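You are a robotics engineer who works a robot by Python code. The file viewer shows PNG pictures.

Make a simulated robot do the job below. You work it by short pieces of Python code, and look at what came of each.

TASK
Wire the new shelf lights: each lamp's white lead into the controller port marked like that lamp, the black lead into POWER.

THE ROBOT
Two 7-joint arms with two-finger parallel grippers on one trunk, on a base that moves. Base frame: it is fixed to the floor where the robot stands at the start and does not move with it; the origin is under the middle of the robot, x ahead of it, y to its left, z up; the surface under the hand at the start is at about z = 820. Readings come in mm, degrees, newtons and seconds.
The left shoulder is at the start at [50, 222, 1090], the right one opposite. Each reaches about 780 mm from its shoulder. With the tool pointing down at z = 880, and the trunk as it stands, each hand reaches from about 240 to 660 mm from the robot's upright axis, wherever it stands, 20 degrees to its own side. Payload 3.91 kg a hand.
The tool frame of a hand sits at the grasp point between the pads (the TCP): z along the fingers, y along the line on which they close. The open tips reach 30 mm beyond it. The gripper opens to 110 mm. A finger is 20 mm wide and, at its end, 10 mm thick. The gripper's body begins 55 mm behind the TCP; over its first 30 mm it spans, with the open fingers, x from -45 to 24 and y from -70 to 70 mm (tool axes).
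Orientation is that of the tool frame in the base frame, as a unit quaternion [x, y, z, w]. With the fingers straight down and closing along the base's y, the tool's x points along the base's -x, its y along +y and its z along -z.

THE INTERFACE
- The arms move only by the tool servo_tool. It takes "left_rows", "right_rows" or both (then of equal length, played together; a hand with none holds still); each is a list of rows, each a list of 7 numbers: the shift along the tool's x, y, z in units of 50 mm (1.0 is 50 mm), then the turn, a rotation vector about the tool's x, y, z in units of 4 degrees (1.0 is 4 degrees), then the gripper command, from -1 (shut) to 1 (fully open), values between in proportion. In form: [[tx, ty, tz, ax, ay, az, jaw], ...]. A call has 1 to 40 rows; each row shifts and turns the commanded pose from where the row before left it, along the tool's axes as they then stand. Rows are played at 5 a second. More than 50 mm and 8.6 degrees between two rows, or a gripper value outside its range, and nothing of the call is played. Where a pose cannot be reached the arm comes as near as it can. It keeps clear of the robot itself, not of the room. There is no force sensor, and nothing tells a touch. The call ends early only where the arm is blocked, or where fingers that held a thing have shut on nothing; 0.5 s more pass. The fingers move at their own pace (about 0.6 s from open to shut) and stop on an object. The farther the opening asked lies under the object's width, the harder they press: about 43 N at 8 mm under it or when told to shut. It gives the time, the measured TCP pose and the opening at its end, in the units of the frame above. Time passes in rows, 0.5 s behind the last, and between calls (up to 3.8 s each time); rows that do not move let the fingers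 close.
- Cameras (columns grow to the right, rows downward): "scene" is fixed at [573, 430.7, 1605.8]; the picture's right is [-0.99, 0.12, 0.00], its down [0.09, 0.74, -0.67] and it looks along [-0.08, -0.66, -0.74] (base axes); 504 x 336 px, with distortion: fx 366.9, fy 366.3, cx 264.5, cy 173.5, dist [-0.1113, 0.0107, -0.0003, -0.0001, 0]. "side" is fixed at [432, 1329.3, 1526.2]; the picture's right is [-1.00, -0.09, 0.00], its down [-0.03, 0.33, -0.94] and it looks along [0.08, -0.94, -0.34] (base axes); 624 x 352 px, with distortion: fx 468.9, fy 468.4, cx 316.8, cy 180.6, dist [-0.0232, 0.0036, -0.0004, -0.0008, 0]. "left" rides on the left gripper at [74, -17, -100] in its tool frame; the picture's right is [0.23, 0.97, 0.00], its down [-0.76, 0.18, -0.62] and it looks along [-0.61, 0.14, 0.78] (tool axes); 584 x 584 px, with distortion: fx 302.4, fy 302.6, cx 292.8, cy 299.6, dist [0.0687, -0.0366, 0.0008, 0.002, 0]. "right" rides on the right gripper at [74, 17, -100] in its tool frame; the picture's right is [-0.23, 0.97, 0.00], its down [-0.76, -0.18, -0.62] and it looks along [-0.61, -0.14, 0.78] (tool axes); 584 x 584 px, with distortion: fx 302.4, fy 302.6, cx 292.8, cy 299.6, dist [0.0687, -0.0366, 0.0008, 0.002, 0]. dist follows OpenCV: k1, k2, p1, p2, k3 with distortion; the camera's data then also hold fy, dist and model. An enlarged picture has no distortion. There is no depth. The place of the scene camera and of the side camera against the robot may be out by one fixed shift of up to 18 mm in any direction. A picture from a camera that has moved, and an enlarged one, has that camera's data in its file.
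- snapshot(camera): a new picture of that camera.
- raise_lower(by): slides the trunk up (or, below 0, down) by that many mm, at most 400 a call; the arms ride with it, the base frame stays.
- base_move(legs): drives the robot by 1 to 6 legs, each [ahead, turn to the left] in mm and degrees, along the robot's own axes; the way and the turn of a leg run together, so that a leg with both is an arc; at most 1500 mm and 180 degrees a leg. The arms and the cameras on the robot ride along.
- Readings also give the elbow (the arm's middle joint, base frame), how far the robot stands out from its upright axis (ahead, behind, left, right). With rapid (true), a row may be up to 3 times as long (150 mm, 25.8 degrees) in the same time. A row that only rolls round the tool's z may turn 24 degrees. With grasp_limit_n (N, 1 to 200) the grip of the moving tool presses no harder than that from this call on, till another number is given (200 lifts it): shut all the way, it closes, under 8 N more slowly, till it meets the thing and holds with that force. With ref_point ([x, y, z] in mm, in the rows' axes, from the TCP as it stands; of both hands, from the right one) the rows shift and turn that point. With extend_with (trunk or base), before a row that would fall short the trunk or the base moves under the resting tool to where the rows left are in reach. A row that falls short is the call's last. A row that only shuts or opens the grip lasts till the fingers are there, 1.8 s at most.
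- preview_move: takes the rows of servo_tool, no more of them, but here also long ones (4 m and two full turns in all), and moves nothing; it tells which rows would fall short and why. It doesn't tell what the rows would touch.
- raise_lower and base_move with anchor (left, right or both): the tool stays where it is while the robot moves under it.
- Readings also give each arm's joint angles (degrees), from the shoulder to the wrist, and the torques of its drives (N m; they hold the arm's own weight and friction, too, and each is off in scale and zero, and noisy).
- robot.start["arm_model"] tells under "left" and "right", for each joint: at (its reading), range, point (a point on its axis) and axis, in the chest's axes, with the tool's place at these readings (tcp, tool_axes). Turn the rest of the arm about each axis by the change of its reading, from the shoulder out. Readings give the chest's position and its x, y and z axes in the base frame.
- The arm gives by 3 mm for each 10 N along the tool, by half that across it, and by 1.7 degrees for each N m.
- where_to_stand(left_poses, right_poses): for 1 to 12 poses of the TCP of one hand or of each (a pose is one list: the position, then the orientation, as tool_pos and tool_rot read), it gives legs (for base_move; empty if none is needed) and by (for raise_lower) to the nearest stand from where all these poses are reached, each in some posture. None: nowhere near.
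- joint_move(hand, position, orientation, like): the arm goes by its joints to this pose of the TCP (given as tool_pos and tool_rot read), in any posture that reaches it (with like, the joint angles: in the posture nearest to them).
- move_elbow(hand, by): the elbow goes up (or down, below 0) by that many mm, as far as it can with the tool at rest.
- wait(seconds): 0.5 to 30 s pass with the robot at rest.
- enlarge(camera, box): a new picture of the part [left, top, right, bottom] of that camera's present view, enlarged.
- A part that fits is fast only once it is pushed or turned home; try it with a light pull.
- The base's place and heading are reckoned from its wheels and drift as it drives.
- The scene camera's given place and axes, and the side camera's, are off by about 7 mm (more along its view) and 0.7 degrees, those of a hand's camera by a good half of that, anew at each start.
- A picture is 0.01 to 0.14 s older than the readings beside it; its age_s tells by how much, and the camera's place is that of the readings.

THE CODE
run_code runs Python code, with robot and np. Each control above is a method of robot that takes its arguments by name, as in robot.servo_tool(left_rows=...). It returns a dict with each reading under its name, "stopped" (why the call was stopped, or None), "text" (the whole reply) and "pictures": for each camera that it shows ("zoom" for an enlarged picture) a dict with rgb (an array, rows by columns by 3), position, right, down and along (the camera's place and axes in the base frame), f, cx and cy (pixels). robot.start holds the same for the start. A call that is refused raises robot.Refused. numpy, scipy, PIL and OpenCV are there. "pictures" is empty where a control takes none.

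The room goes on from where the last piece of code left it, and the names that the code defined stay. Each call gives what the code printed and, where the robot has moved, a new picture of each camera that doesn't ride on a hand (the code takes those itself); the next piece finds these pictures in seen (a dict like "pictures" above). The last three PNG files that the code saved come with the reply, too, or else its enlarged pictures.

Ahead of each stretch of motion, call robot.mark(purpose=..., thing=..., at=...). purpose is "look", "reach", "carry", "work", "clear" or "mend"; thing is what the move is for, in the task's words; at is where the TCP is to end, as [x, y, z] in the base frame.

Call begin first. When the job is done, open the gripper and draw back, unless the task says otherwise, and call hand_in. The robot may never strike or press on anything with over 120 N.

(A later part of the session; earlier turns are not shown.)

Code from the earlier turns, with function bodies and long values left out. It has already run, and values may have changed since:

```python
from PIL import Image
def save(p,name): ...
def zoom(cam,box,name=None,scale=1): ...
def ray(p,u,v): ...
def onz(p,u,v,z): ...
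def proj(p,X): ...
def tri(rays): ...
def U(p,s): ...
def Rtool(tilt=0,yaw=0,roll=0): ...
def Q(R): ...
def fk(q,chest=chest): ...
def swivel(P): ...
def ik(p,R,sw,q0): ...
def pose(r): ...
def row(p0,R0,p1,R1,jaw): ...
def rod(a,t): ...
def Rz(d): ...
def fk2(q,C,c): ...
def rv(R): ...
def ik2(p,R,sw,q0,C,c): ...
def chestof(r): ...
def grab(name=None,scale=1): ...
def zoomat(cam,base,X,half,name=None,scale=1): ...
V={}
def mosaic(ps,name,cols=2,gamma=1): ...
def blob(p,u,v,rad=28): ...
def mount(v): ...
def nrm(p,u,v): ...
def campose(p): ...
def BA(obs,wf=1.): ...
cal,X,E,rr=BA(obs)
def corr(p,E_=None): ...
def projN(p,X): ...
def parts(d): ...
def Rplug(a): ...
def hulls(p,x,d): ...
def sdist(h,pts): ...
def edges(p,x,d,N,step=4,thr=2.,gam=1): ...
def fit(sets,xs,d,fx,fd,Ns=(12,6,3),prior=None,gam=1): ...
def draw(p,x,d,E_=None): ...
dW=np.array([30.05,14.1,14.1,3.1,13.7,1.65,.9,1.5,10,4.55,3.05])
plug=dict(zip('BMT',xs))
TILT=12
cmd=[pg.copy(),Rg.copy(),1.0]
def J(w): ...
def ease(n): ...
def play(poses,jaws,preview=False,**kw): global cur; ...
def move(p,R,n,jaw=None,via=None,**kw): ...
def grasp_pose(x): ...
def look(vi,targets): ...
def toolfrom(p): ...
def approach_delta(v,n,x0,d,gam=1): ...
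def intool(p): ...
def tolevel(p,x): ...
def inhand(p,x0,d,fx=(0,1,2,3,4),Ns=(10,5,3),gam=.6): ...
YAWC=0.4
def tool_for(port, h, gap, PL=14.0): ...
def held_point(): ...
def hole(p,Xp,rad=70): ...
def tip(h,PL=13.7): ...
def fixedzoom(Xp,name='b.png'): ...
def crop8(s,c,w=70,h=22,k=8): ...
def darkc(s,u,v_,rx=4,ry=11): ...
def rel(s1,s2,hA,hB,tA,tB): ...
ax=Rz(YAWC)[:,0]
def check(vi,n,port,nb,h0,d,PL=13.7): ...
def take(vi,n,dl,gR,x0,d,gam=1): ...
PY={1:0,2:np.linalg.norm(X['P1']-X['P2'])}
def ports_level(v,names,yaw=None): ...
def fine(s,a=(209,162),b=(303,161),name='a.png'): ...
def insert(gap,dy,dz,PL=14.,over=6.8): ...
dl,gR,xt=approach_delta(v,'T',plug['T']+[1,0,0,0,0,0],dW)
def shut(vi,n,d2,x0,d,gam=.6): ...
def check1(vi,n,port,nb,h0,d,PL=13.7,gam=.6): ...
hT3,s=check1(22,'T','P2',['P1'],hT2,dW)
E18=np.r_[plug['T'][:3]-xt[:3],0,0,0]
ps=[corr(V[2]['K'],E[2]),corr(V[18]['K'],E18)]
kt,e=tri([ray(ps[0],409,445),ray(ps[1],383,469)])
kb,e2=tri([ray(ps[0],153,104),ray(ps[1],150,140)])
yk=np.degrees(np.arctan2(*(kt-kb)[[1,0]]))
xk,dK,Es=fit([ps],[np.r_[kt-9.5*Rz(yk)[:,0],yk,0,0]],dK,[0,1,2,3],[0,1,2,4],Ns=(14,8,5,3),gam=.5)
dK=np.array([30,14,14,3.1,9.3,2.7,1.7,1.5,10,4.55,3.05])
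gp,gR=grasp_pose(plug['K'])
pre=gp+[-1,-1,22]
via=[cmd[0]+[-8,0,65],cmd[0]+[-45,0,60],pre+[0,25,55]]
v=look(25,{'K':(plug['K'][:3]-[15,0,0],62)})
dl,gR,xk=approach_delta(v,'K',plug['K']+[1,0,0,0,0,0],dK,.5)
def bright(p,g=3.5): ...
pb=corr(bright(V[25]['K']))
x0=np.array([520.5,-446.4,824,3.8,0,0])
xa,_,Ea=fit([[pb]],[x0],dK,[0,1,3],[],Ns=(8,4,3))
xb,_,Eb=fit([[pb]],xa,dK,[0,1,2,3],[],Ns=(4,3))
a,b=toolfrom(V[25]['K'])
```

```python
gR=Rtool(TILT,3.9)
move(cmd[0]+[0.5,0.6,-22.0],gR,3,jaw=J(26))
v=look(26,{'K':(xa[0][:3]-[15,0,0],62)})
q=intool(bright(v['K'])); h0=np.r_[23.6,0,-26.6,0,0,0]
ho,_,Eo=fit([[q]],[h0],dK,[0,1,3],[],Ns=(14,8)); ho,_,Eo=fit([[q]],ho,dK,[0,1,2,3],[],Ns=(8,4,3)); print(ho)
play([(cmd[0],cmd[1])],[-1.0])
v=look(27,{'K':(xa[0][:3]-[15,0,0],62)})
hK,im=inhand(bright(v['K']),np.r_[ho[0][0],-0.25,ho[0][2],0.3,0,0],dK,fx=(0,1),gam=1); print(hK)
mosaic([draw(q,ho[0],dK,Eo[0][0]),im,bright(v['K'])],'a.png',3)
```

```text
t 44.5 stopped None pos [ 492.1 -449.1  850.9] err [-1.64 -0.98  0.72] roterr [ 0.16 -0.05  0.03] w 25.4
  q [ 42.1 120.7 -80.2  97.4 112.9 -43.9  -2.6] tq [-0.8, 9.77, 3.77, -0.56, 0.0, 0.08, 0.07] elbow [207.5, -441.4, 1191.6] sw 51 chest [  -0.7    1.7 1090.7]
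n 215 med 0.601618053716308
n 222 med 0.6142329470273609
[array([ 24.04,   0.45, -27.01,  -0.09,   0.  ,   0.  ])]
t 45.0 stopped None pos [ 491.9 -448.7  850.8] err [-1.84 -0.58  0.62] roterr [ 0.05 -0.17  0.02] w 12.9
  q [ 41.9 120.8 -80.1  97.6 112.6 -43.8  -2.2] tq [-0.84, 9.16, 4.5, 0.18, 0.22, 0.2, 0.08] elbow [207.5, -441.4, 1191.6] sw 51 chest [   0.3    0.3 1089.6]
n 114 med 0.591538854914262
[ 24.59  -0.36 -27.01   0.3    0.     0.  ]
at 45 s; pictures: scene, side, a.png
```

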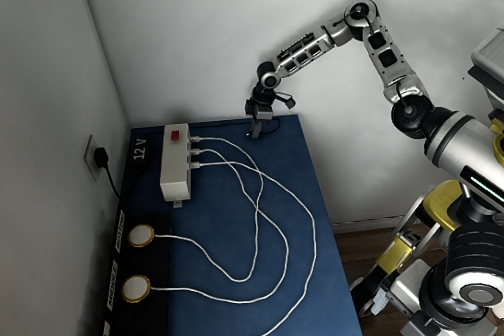

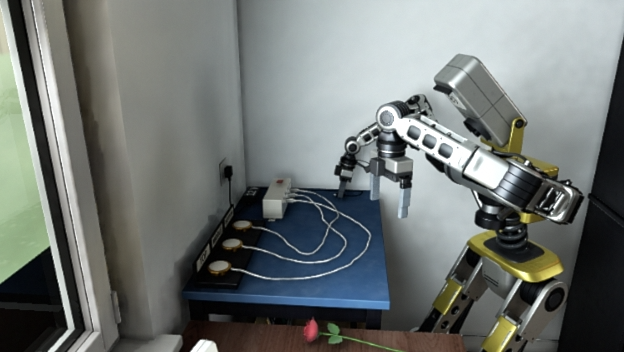

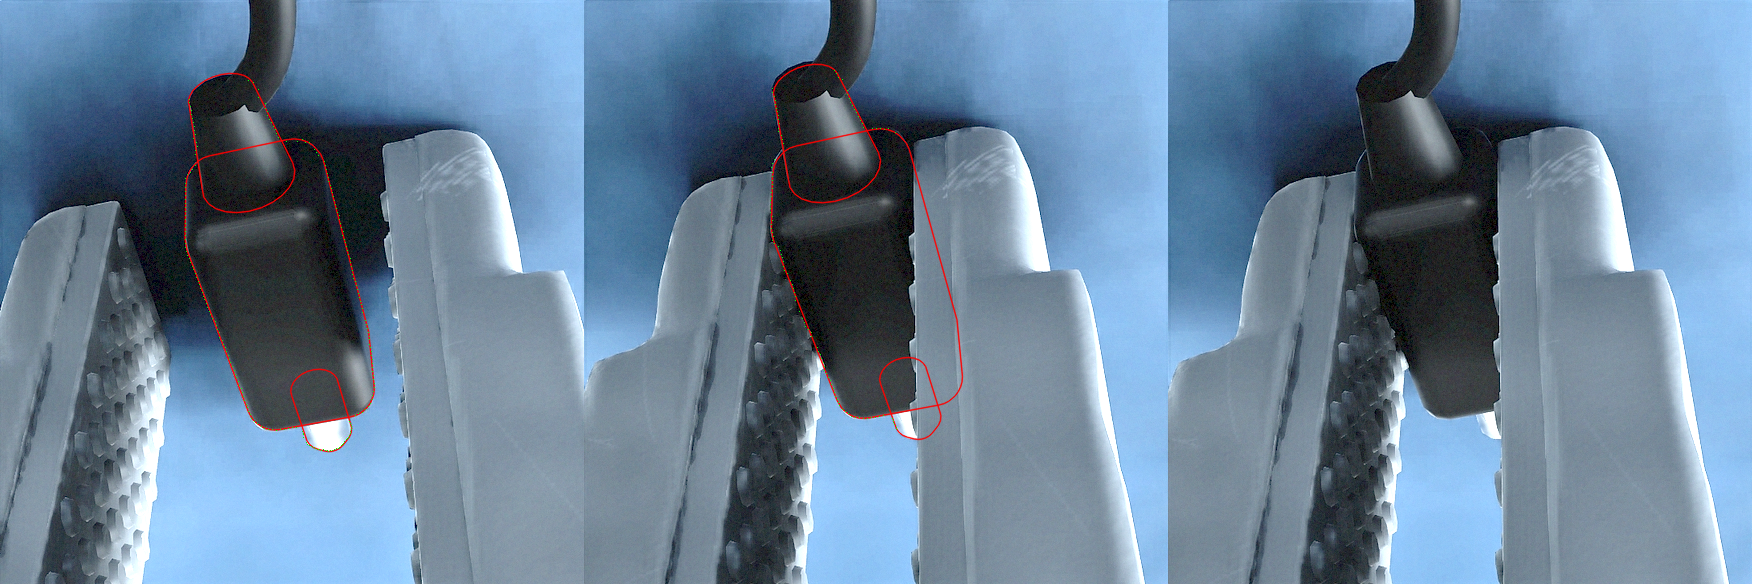

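```python
hK=np.array([24.3,-0.28,-26.8,0.3,0,0])
OFF=np.array([-0.4,-2.0,1.4])
tp,tR=tool_for(X['P1']+OFF,hK,5,PL=9.5); print(tp)
robot.mark(purpose='carry',thing="the black lead",at=tp.tolist())
via=[cmd[0]+[0,10,85],[535,-238,945],tp+[-60,0,0]]
move(tp,tR,17,via=via,preview=True)
move(tp,tR,17,via=via)
hp=cmd[0]+cmd[1]@Rtool(TILT).T@(hK[:3]-[10,0,0])
v=look(28,{'K':(hp,62),'T':(X['P2']-[15,0,0],62),'M':(X['P3']-[15,0,0],62)})
hK2,im=inhand(bright(v['K']),hK,dK,fx=(0,1,2),gam=1); print(hK2)
mosaic([bright(v['full'],1.5),im],'c.png')
s=fixedzoom(X['P1'],'b.png')
fr=fine(s,(203,158),(301,160))
```

```text
[ 660.74 -243.1   880.92]
every row is in reach
t 48.8 stopped None pos [ 660.8 -244.5  878.5] err [ 0.06 -1.4  -2.42] roterr [0.2  0.18 0.15] w 12.7
  q [ 36.5  68.2 -21.2  80.1  64.1 -92.5  27.3] tq [8.37, 9.49, 5.27, 3.04, -0.1, 0.35, -0.02] elbow [364.2, -361.8, 1005.7] sw 114 chest [   0.5    0.3 1089.6]
n 113 med 0.6284293509729935
[ 23.69  -0.16 -26.14   0.3    0.     0.  ]
holes in crop [204.96 183.71] [211.89 532.48]
at 49 s; pictures: scene, side, c.png, b.png, a.png
```

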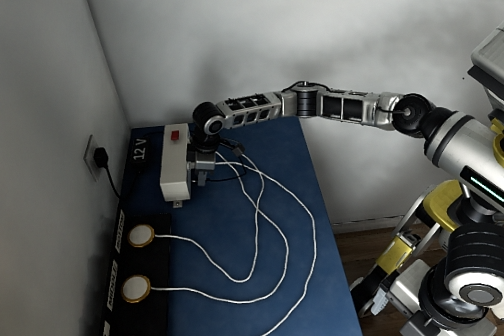

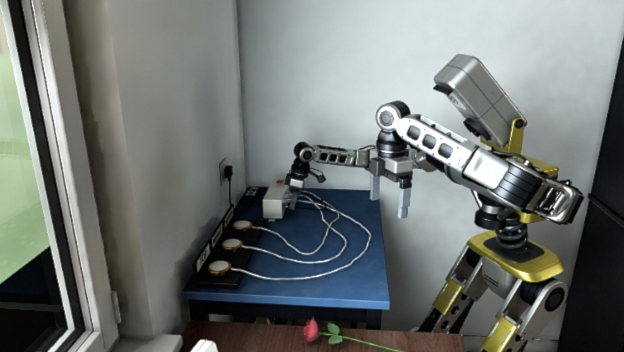

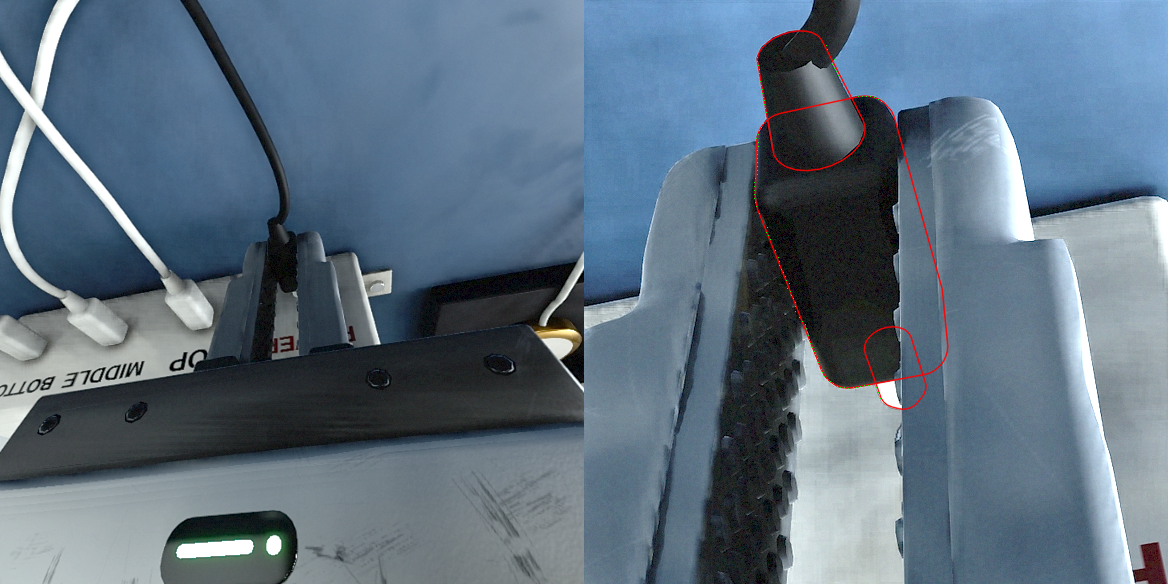

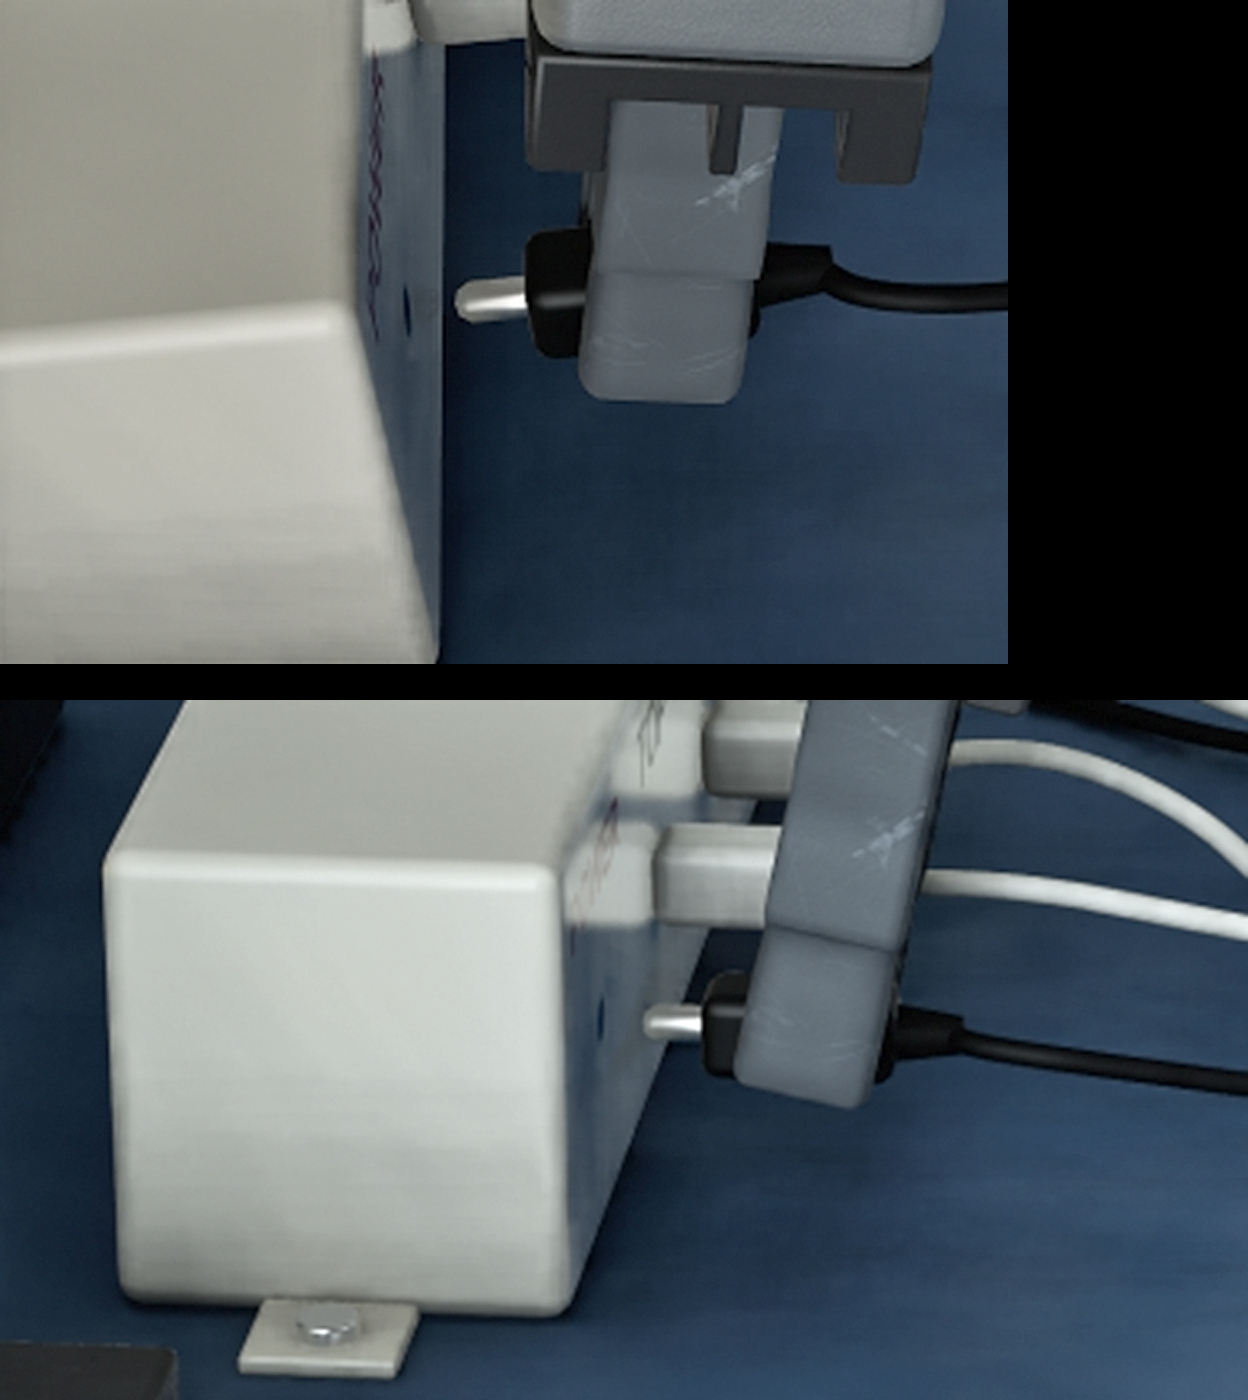

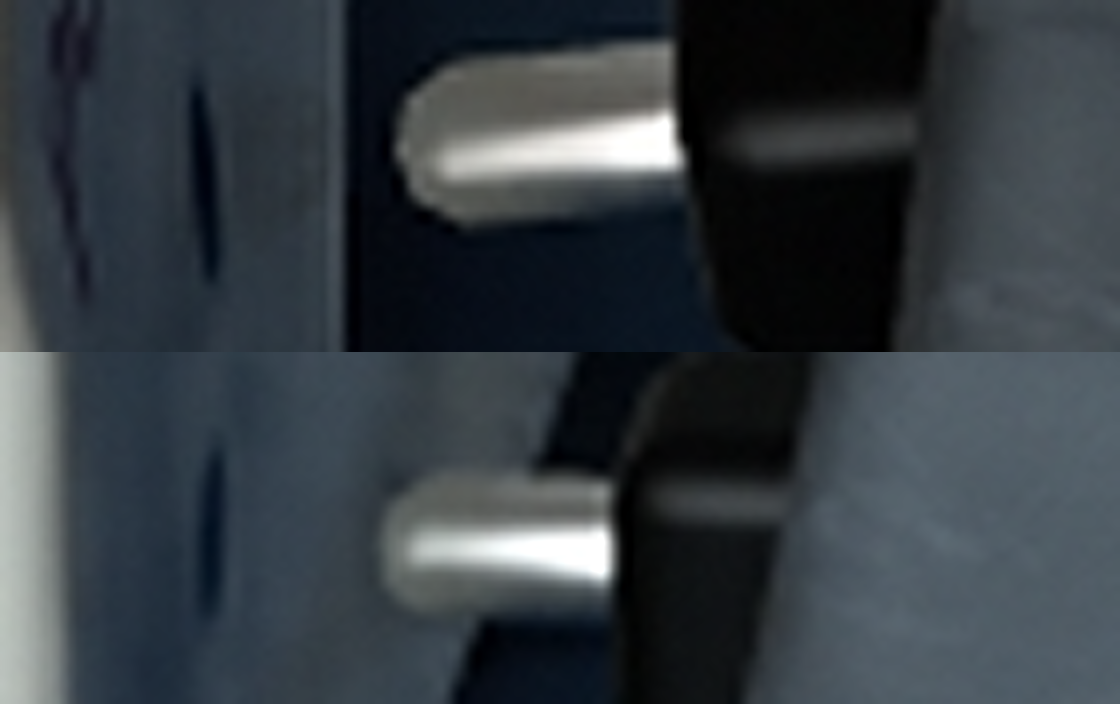

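```python
fr((396,148),(381,541))
def viaT(v,h):
    a,b=toolfrom(v['full']); M=Rtool(TILT)@b.T; ims=[]
    for n,k in (('T',2),('M',3)):
        pc=corr(v[n]); x,_,Es=fit([[pc]],[np.r_[X['P%d'%k]+[1,0,0],YAWC,0,0]],dW,[0,1,2],[],Ns=(22,12),gam=.7)
        x,_,Es=fit([[pc]],x,dW,[0,1,2,3],[],Ns=(6,3),gam=.7)
        print(n,x[0],'POWER - tip',x[0][:3]+PY[k]*Rz(YAWC)[:,1]-(a+M.T@tip(h,9.4))); ims.append(draw(pc,x[0],dW,Es[0][0]))
    mosaic(ims,'c.png',gamma=.7)
viaT(V[28],(hK+hK2)/2)
z=zoom('scene',[135,105,315,225],'a.png',2)
```

```text
hole [ 692.01 -228.74  865.37] hole-tip [6.12 1.55 0.81] 4.1984785837929115 4.323226667037168
n 208 med 0.24910242254858872
n 190 med 0.1474153476477369
T [ 702.03 -302.81  852.7     0.28    0.      0.  ] POWER - tip [6.28 1.52 1.  ]
n 210 med 0.4828373268962167
n 200 med 0.26702202132828745
M [ 702.66 -358.26  852.46   -0.17    0.      0.  ] POWER - tip [6.53 1.17 0.76]
at 49 s; pictures: c.png, a.png
```

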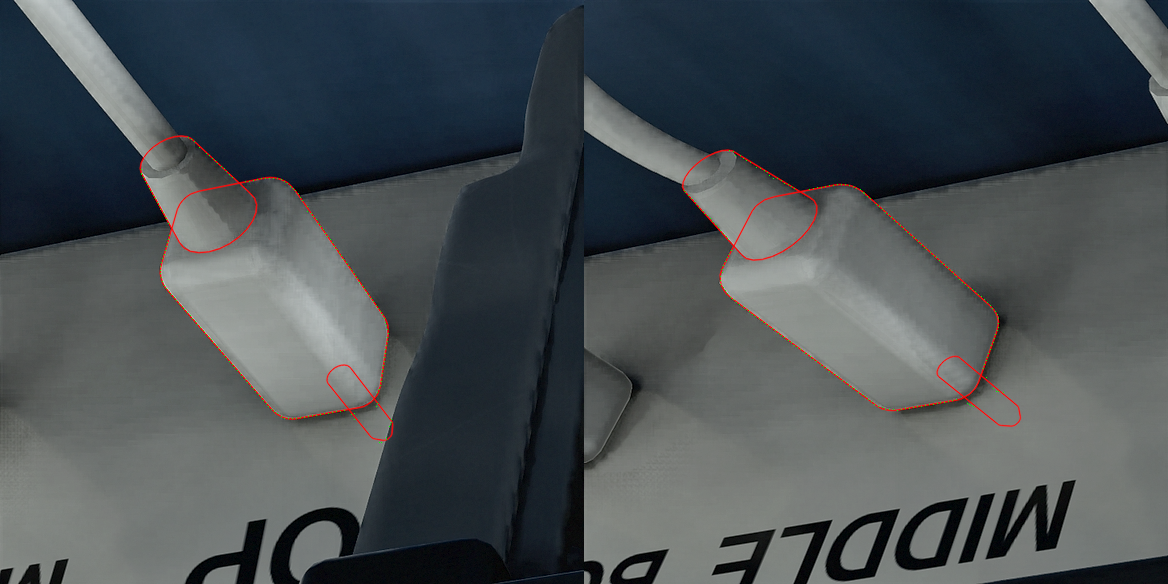

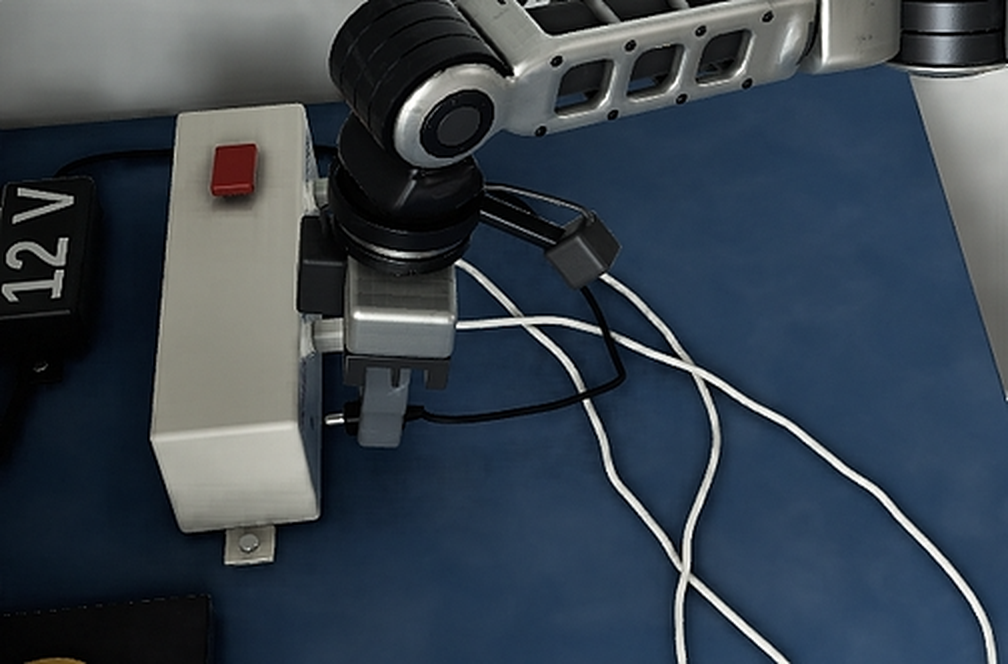

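```python
robot.mark(purpose='work',thing="the black lead into POWER",at=(cmd[0]+15.7*ax+[0,1.4,.8]).tolist())
def lookK(vi):
    hp=cmd[0]+cmd[1]@Rtool(TILT).T@(hK[:3]-[10,0,0])
    v=look(vi,{'K':(hp,62),'T':(X['P2']-[15,0,0],62),'M':(X['P3']-[15,0,0],62)})
    viaT(v,(hK+hK2)/2); return fixedzoom(X['P1'],'b.png')
try: insert(6.1,1.35,0.75,PL=9.5,over=6.8)
finally: s=lookK(29)
```

```text
t 49.8 stopped None pos [ 669.2 -242.2  880.3] err [-1.14 -0.51 -1.37] roterr [-0.13  0.41  0.  ] w 12.7
  q [ 39.9  66.1 -22.7  77.2  62.  -93.9  25.9] tq [10.44, 10.78, 6.61, 3.47, -0.31, 0.96, -0.01] elbow [371.0, -350.6, 1003.1] sw 116 chest [   0.4    0.2 1089.5]
t 51.2 stopped None pos [ 676.7 -241.5  879.9] err [-6.44  0.1  -1.77] roterr [-0.14  1.09  0.12] w 12.7
  q [ 43.4  63.9 -24.   73.2  60.2 -94.9  23.7] tq [14.5, 9.17, 7.36, 3.37, -1.45, 3.47, -0.02] elbow [378.6, -343.7, 1000.7] sw 119 chest [  -0.1   -0.3 1089.1]
n 220 med 0.24615368011770045
n 217 med 0.25676041572074837
T [ 702.45 -302.22  852.15    0.4     0.      0.  ] POWER - tip [-9.51 -0.14  0.28]
n 242 med 0.29894965797524264
n 228 med 0.2774738202693996
M [ 702.94 -357.49  852.11    0.09    0.      0.  ] POWER - tip [-9.41 -0.31  0.24]
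at 51 s; pictures: scene, side, c.png, b.png
```

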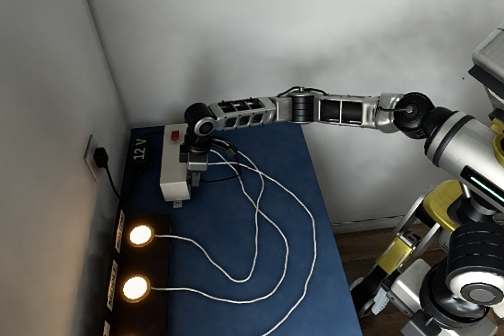

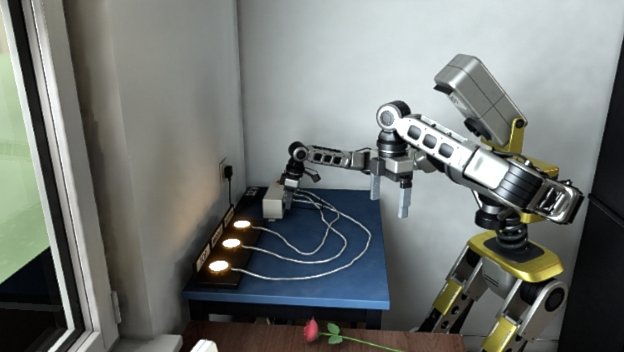

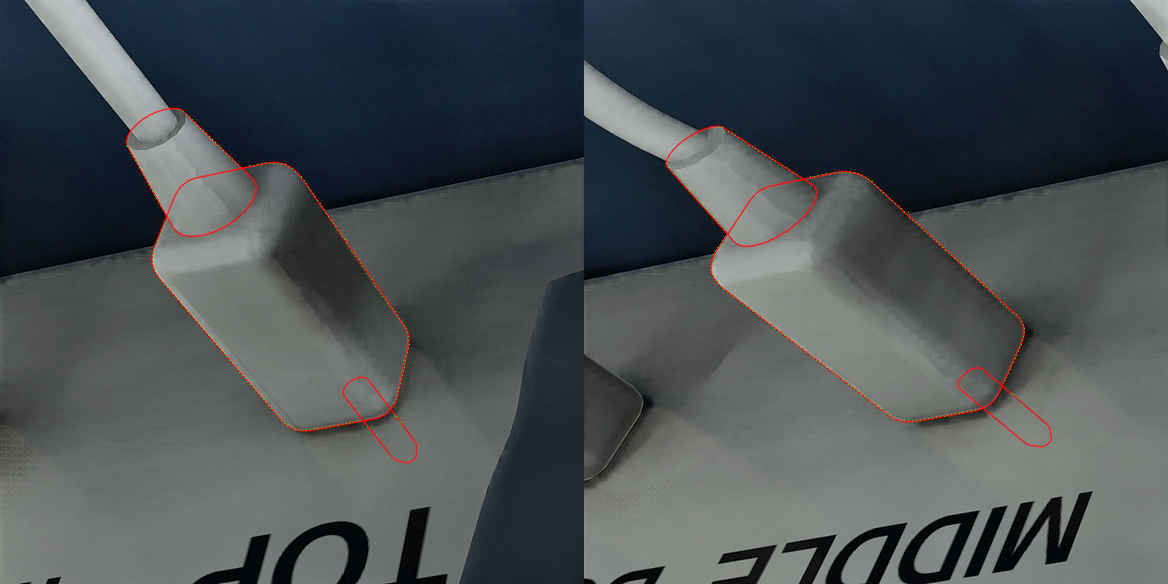

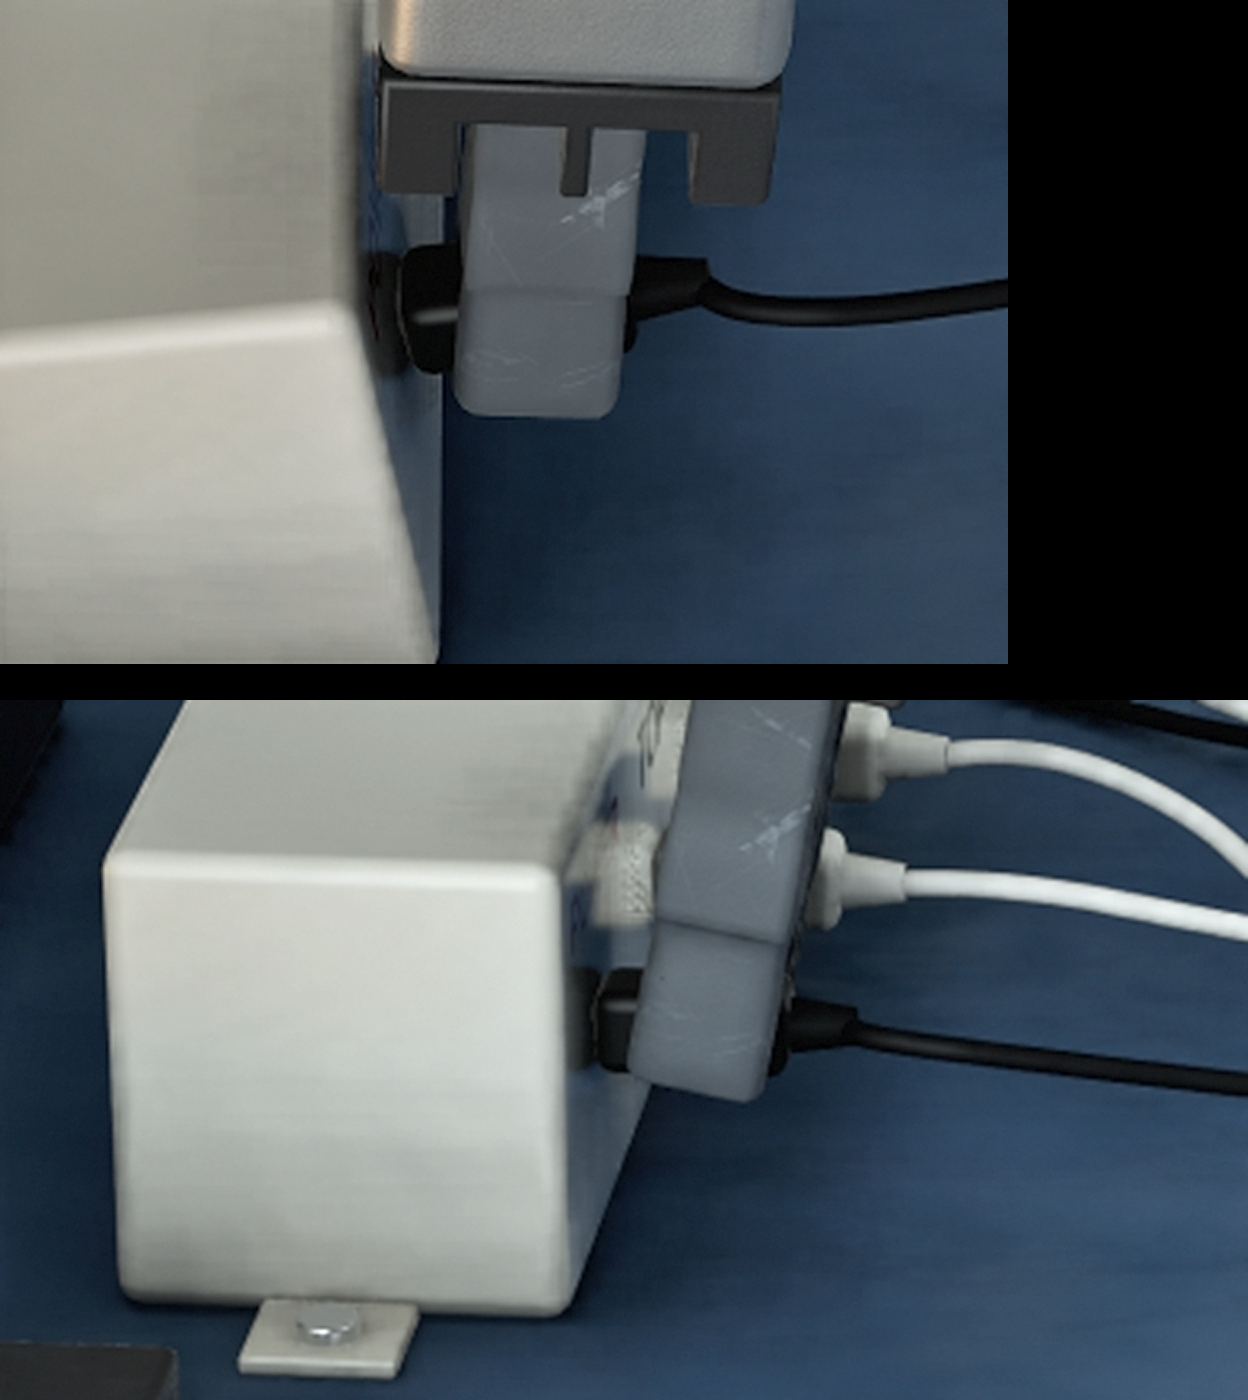

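```python
move(cmd[0]-8.0*ax,cmd[1],3)
s=lookK(30)
```

```text
t 52.0 stopped None pos [ 676.4 -241.6  879.6] err [ 1.26  0.05 -2.07] roterr [-0.02  0.29  0.13] w 12.7
  q [ 41.9  64.8 -23.3  74.8  60.7 -94.   24.5] tq [10.74, 10.54, 6.6, 4.38, -0.13, 0.49, 0.03] elbow [377.7, -346.0, 1001.7] sw 118 chest [   1.     0.3 1089.2]
n 222 med 0.25060283356904733
n 213 med 0.21680553245278134
T [ 701.99 -303.01  852.88    0.34    0.      0.  ] POWER - tip [-9.55 -0.12  0.17]
n 241 med 0.49481630497388807
n 230 med 0.26832495557018987
M [ 702.53 -358.34  852.74   -0.08    0.      0.  ] POWER - tip [-9.39 -0.36  0.03]
at 52 s; pictures: scene, side, c.png, b.png
```

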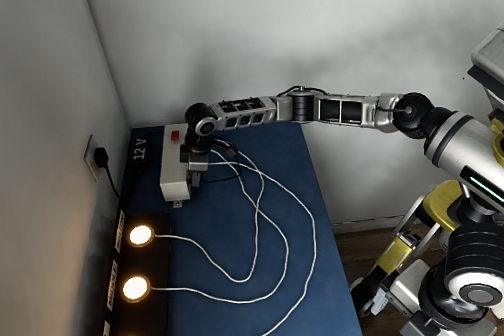

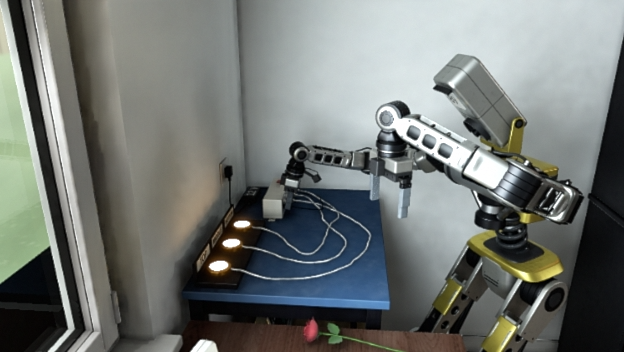

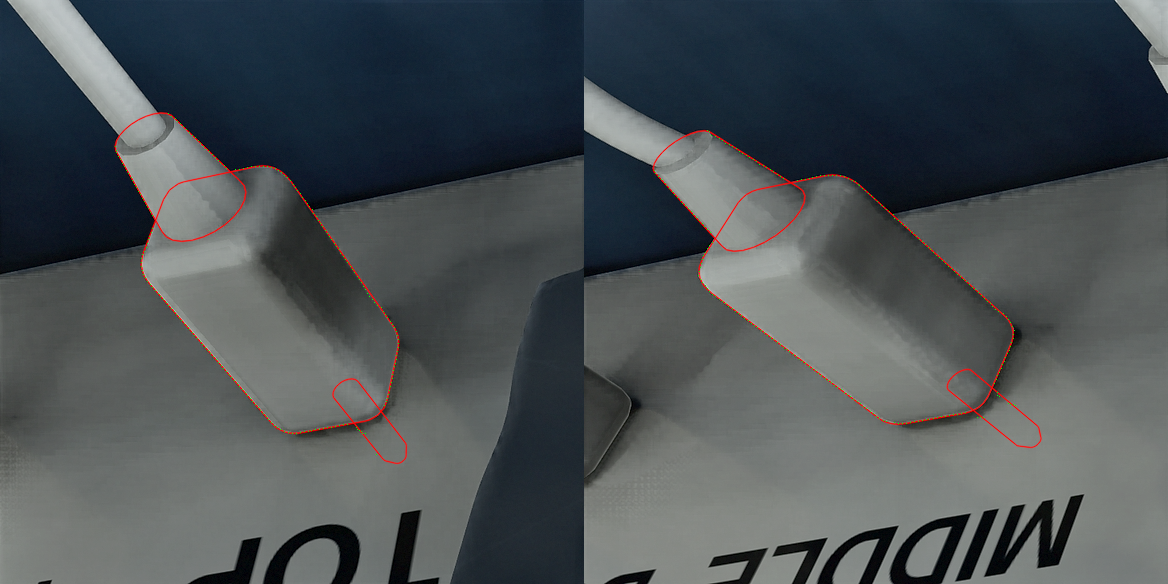

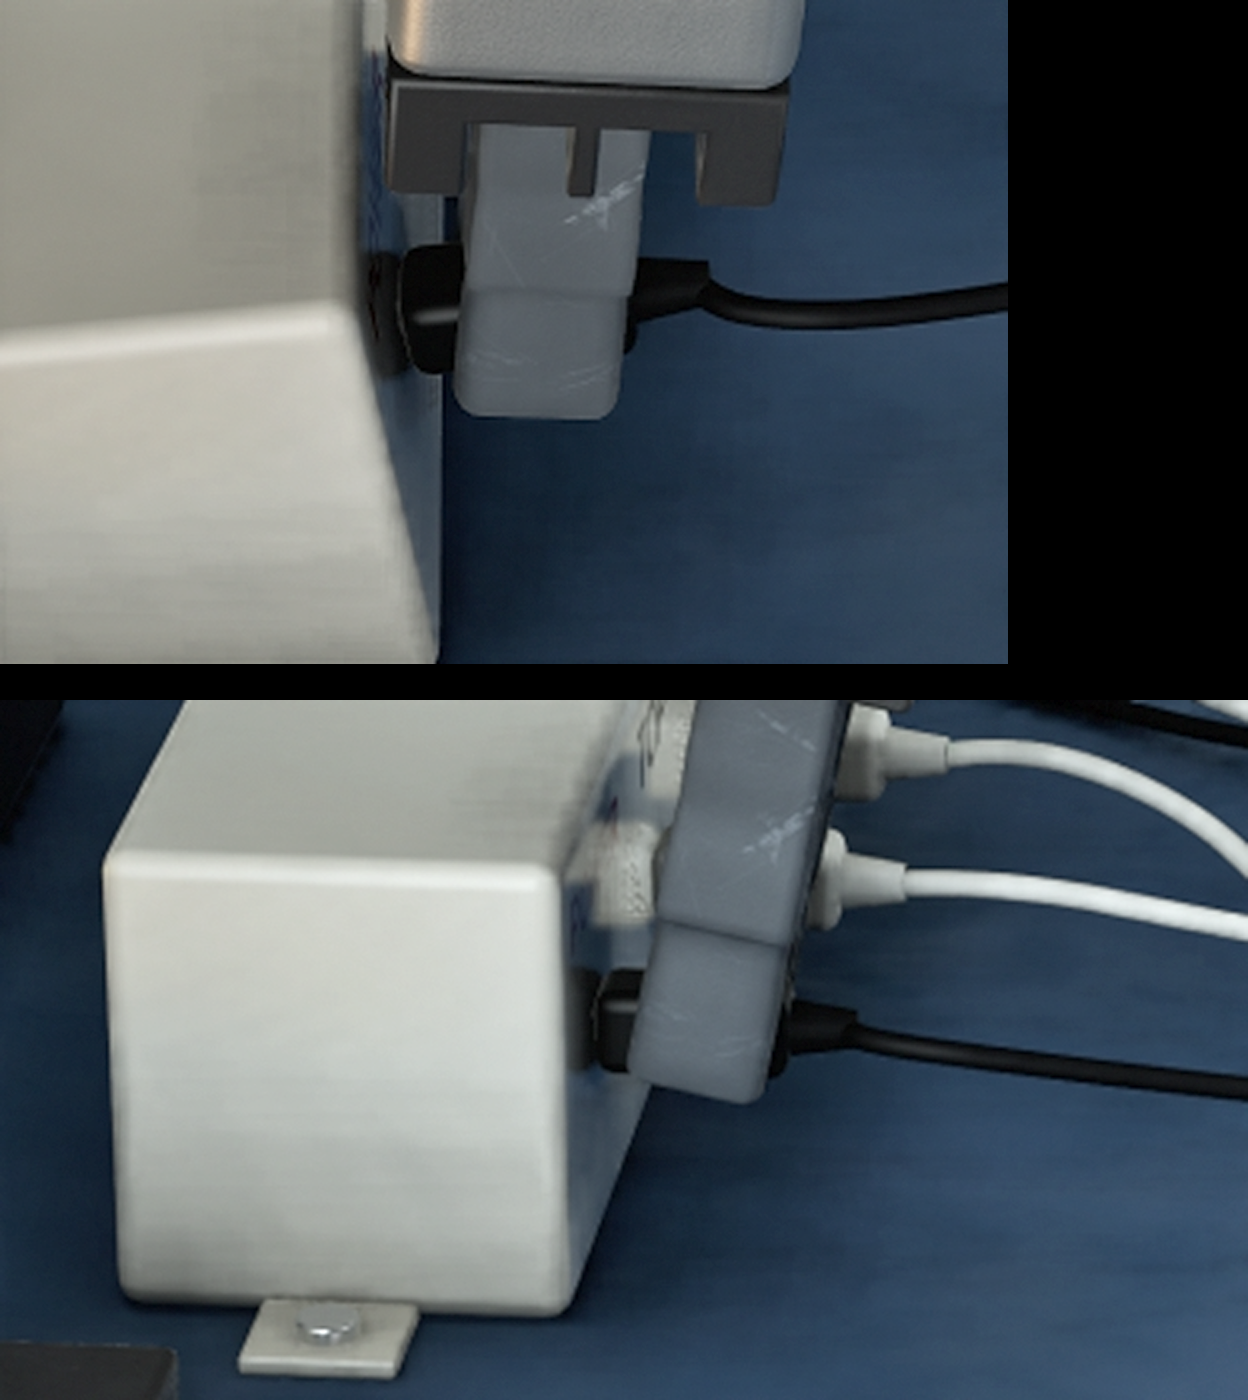

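```python
move(cmd[0]-2.0*ax,cmd[1],2)
s=lookK(31)
import os; os.remove('c.png')
```

```text
t 52.5 stopped None pos [ 676.2 -241.6  879.4] err [ 3.06  0.07 -2.27] roterr [ 0.09 -0.06  0.14] w 12.7
  q [ 41.4  65.  -23.   75.4  60.8 -93.6  24.8] tq [9.9, 10.56, 6.24, 4.46, 0.35, -0.41, 0.04] elbow [377.1, -349.3, 1001.2] sw 118 chest [   1.2    0.3 1089.3]
n 223 med 0.25259887123746694
n 215 med 0.23638117910064338
T [ 703.02 -302.65  853.21    0.39    0.      0.  ] POWER - tip [-9.38 -0.15  0.28]
n 240 med 0.5369355857990996
n 234 med 0.24540988224672944
M [ 703.55 -357.92  853.32   -0.04    0.      0.  ] POWER - tip [-9.23 -0.32  0.38]
at 53 s; pictures: scene, side, b.png
```

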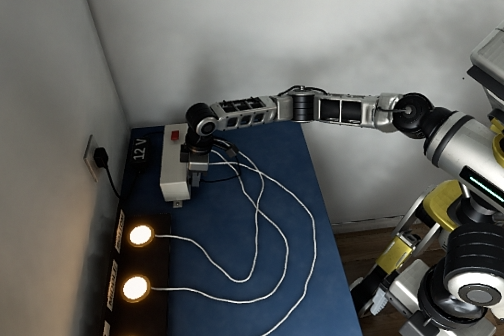

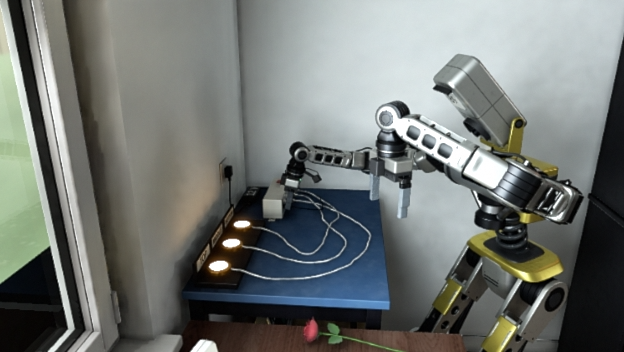

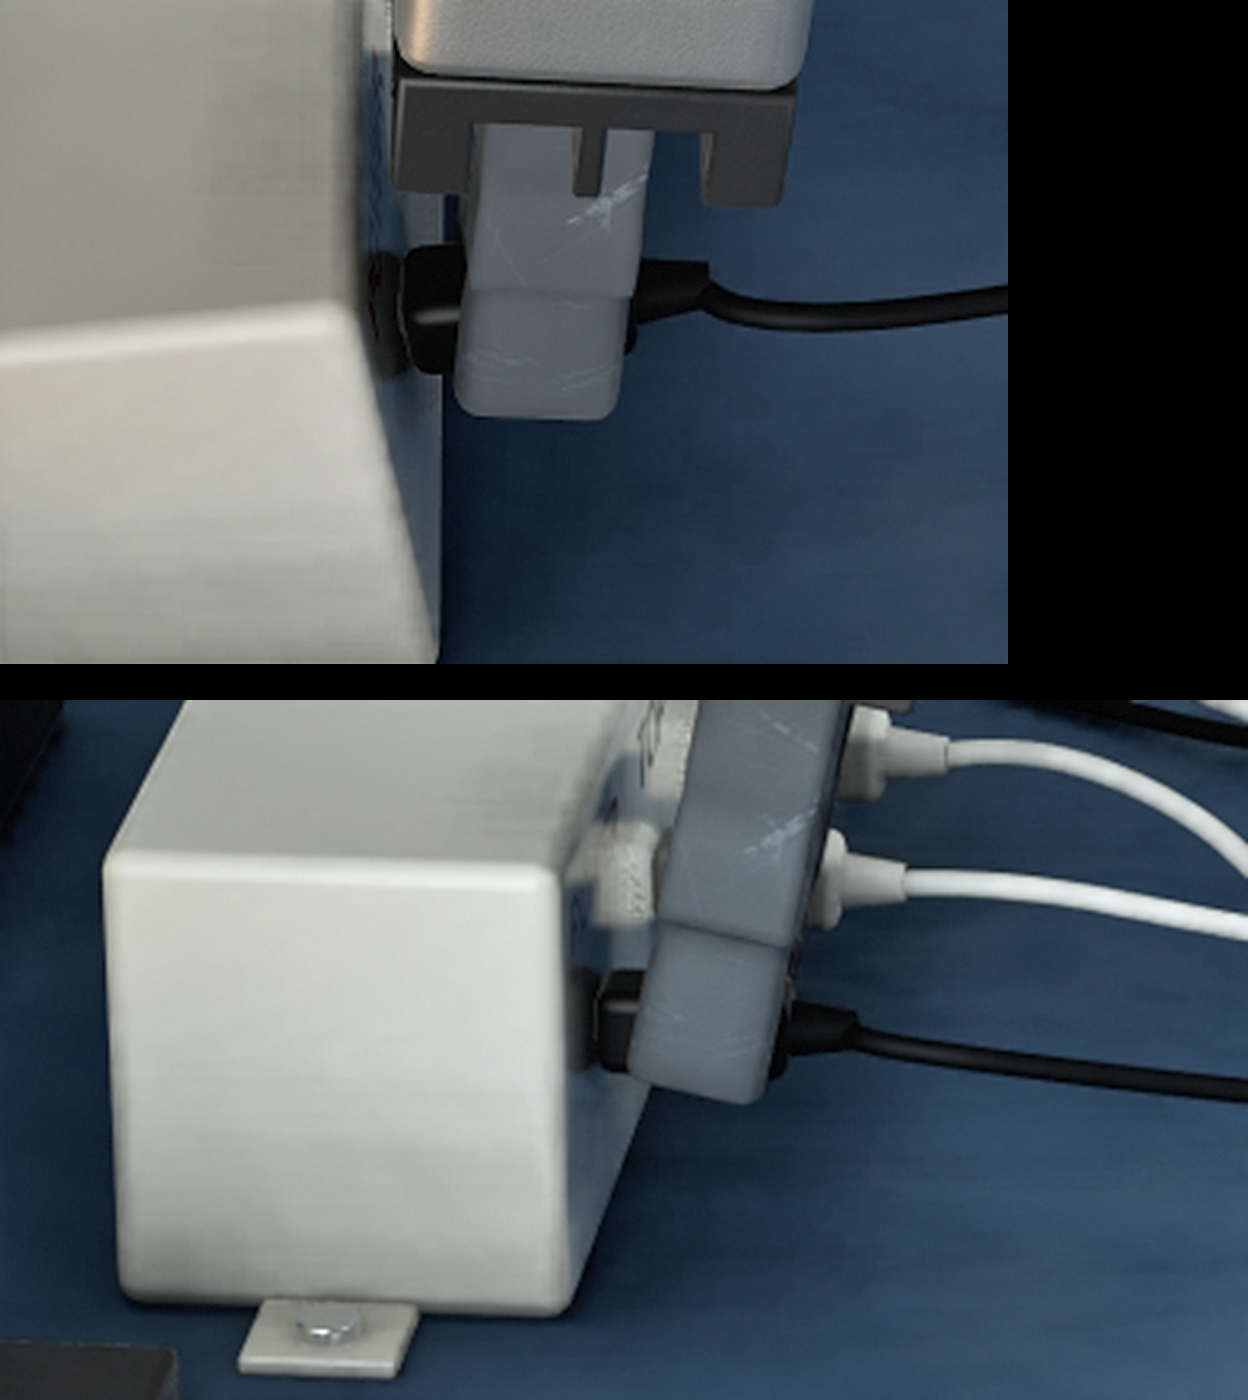

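```python
end=np.array([560,-255,1010.])
robot.mark(purpose='clear',thing="the black lead",at=end.tolist())
play([(cmd[0],cmd[1])],[J(38)])
p0=cmd[0].copy(); p1=p0+[-10,0,90]; ss=ease(9)
poses=[((1-t)**2*p0+2*t*(1-t)*p1+t*t*end,cmd[1]) for t in ss]
jaws=[J(38)]*4+[J(55),J(75),J(95),1.,1.]
play(poses,jaws,preview=True)
play(poses,jaws)
f=grab(); Image.fromarray(bright(f,1.3)['rgb']).rotate(180).resize((876,876),Image.LANCZOS).save('a.png')
zoom('side',[180,170,400,310],'b.png',2); zoom('scene',[125,110,305,226],'c.png',2)
```

```text
t 53.1 stopped None pos [ 673.2 -242.2  882.1] err [ 0.06 -0.53  0.43] roterr [ 0.1  -0.17  0.03] w 37.9
  q [ 40.8  65.5 -22.7  76.4  61.2 -93.6  25.4] tq [8.77, 9.35, 5.0, 3.4, -0.02, 0.21, -0.02] elbow [370.7, -348.6, 1003.1] sw 117 chest [   0.5    0.4 1089.3]
every row is in reach
t 55.4 stopped None pos [ 559.5 -255.4 1008.1] err [-0.5 -0.4 -1.9] roterr [-0.01  0.07  0.01] w 109.7
  q [ 29.6 100.7 -17.4 104.2  94.6 -90.7  40. ] tq [4.72, 9.74, 6.16, -0.26, -0.09, 0.11, -0.03] elbow [293.9, -427.5, 1138.7] sw 91 chest [   0.7   -0.4 1088.4]
at 55 s; pictures: scene, side, a.png, b.png, c.png
```

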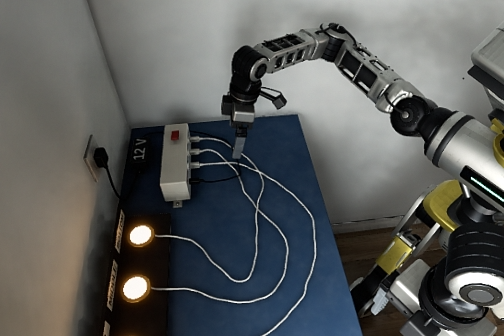

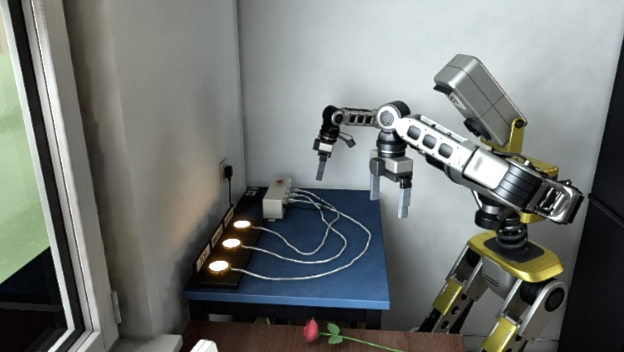

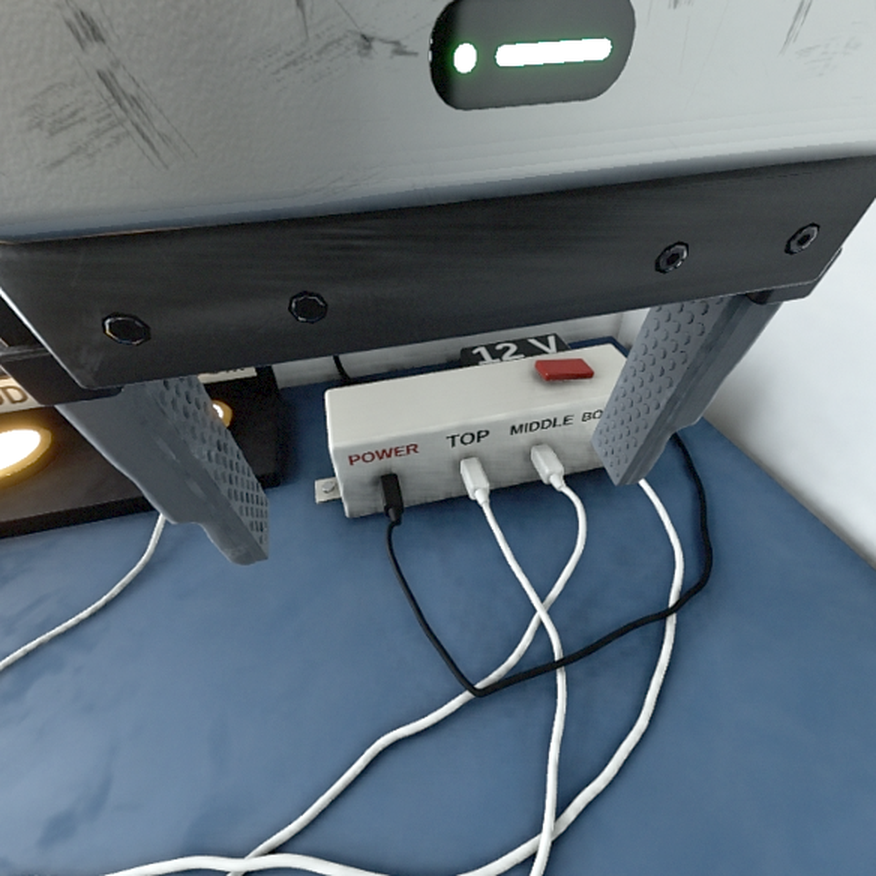

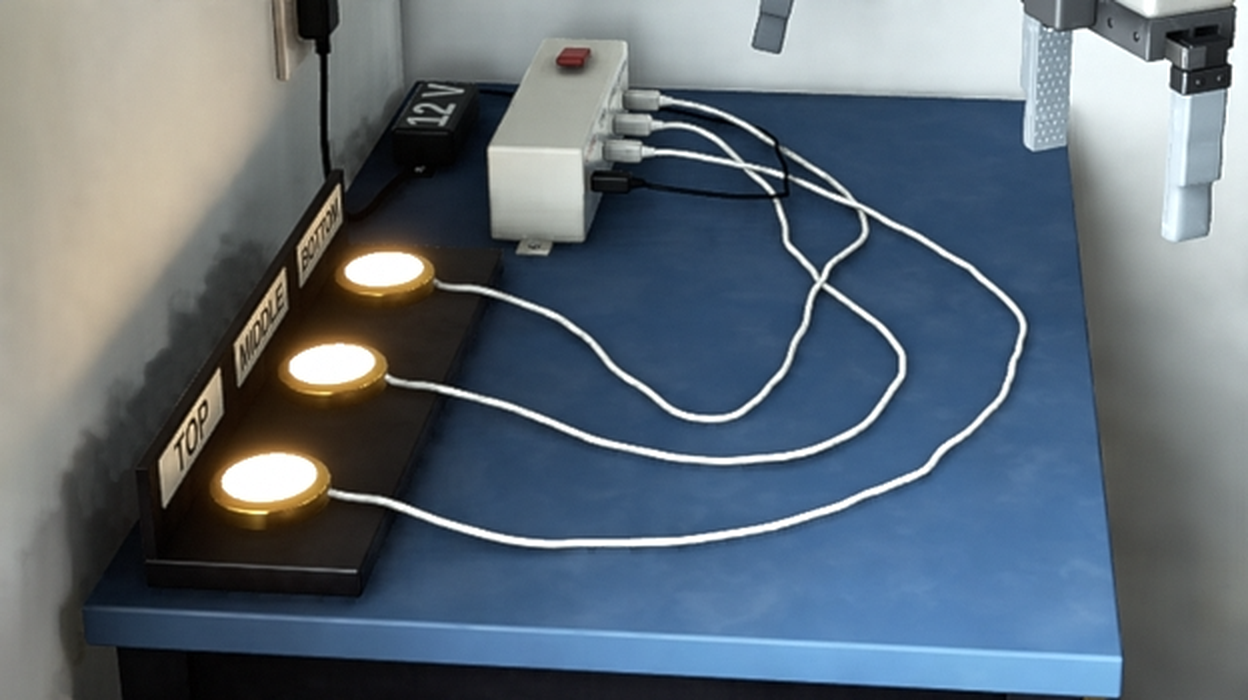

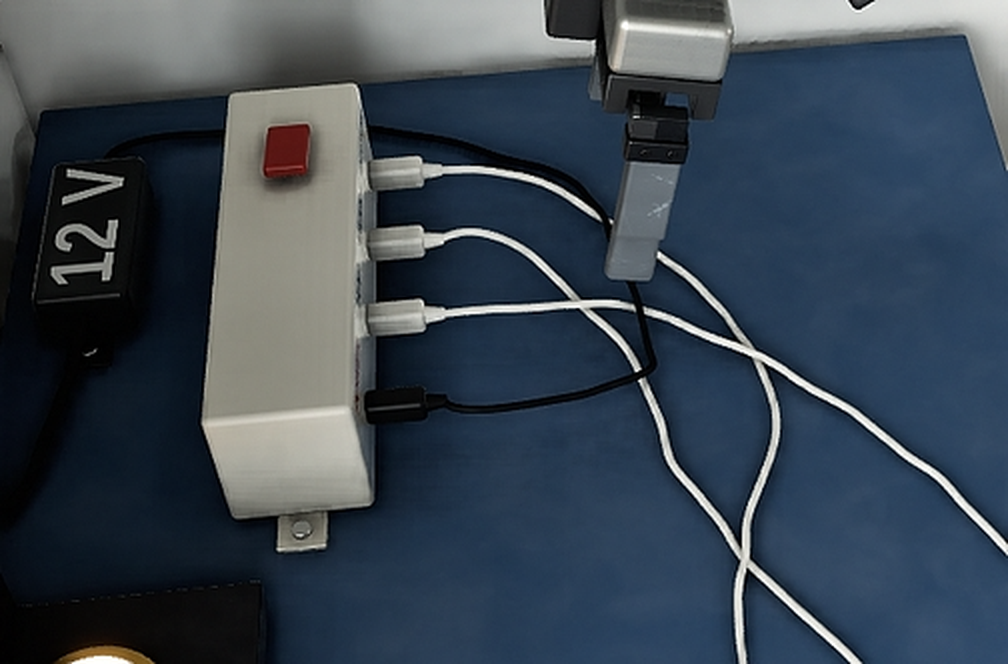

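Request:
hand_in()

```text
Handed in.
```

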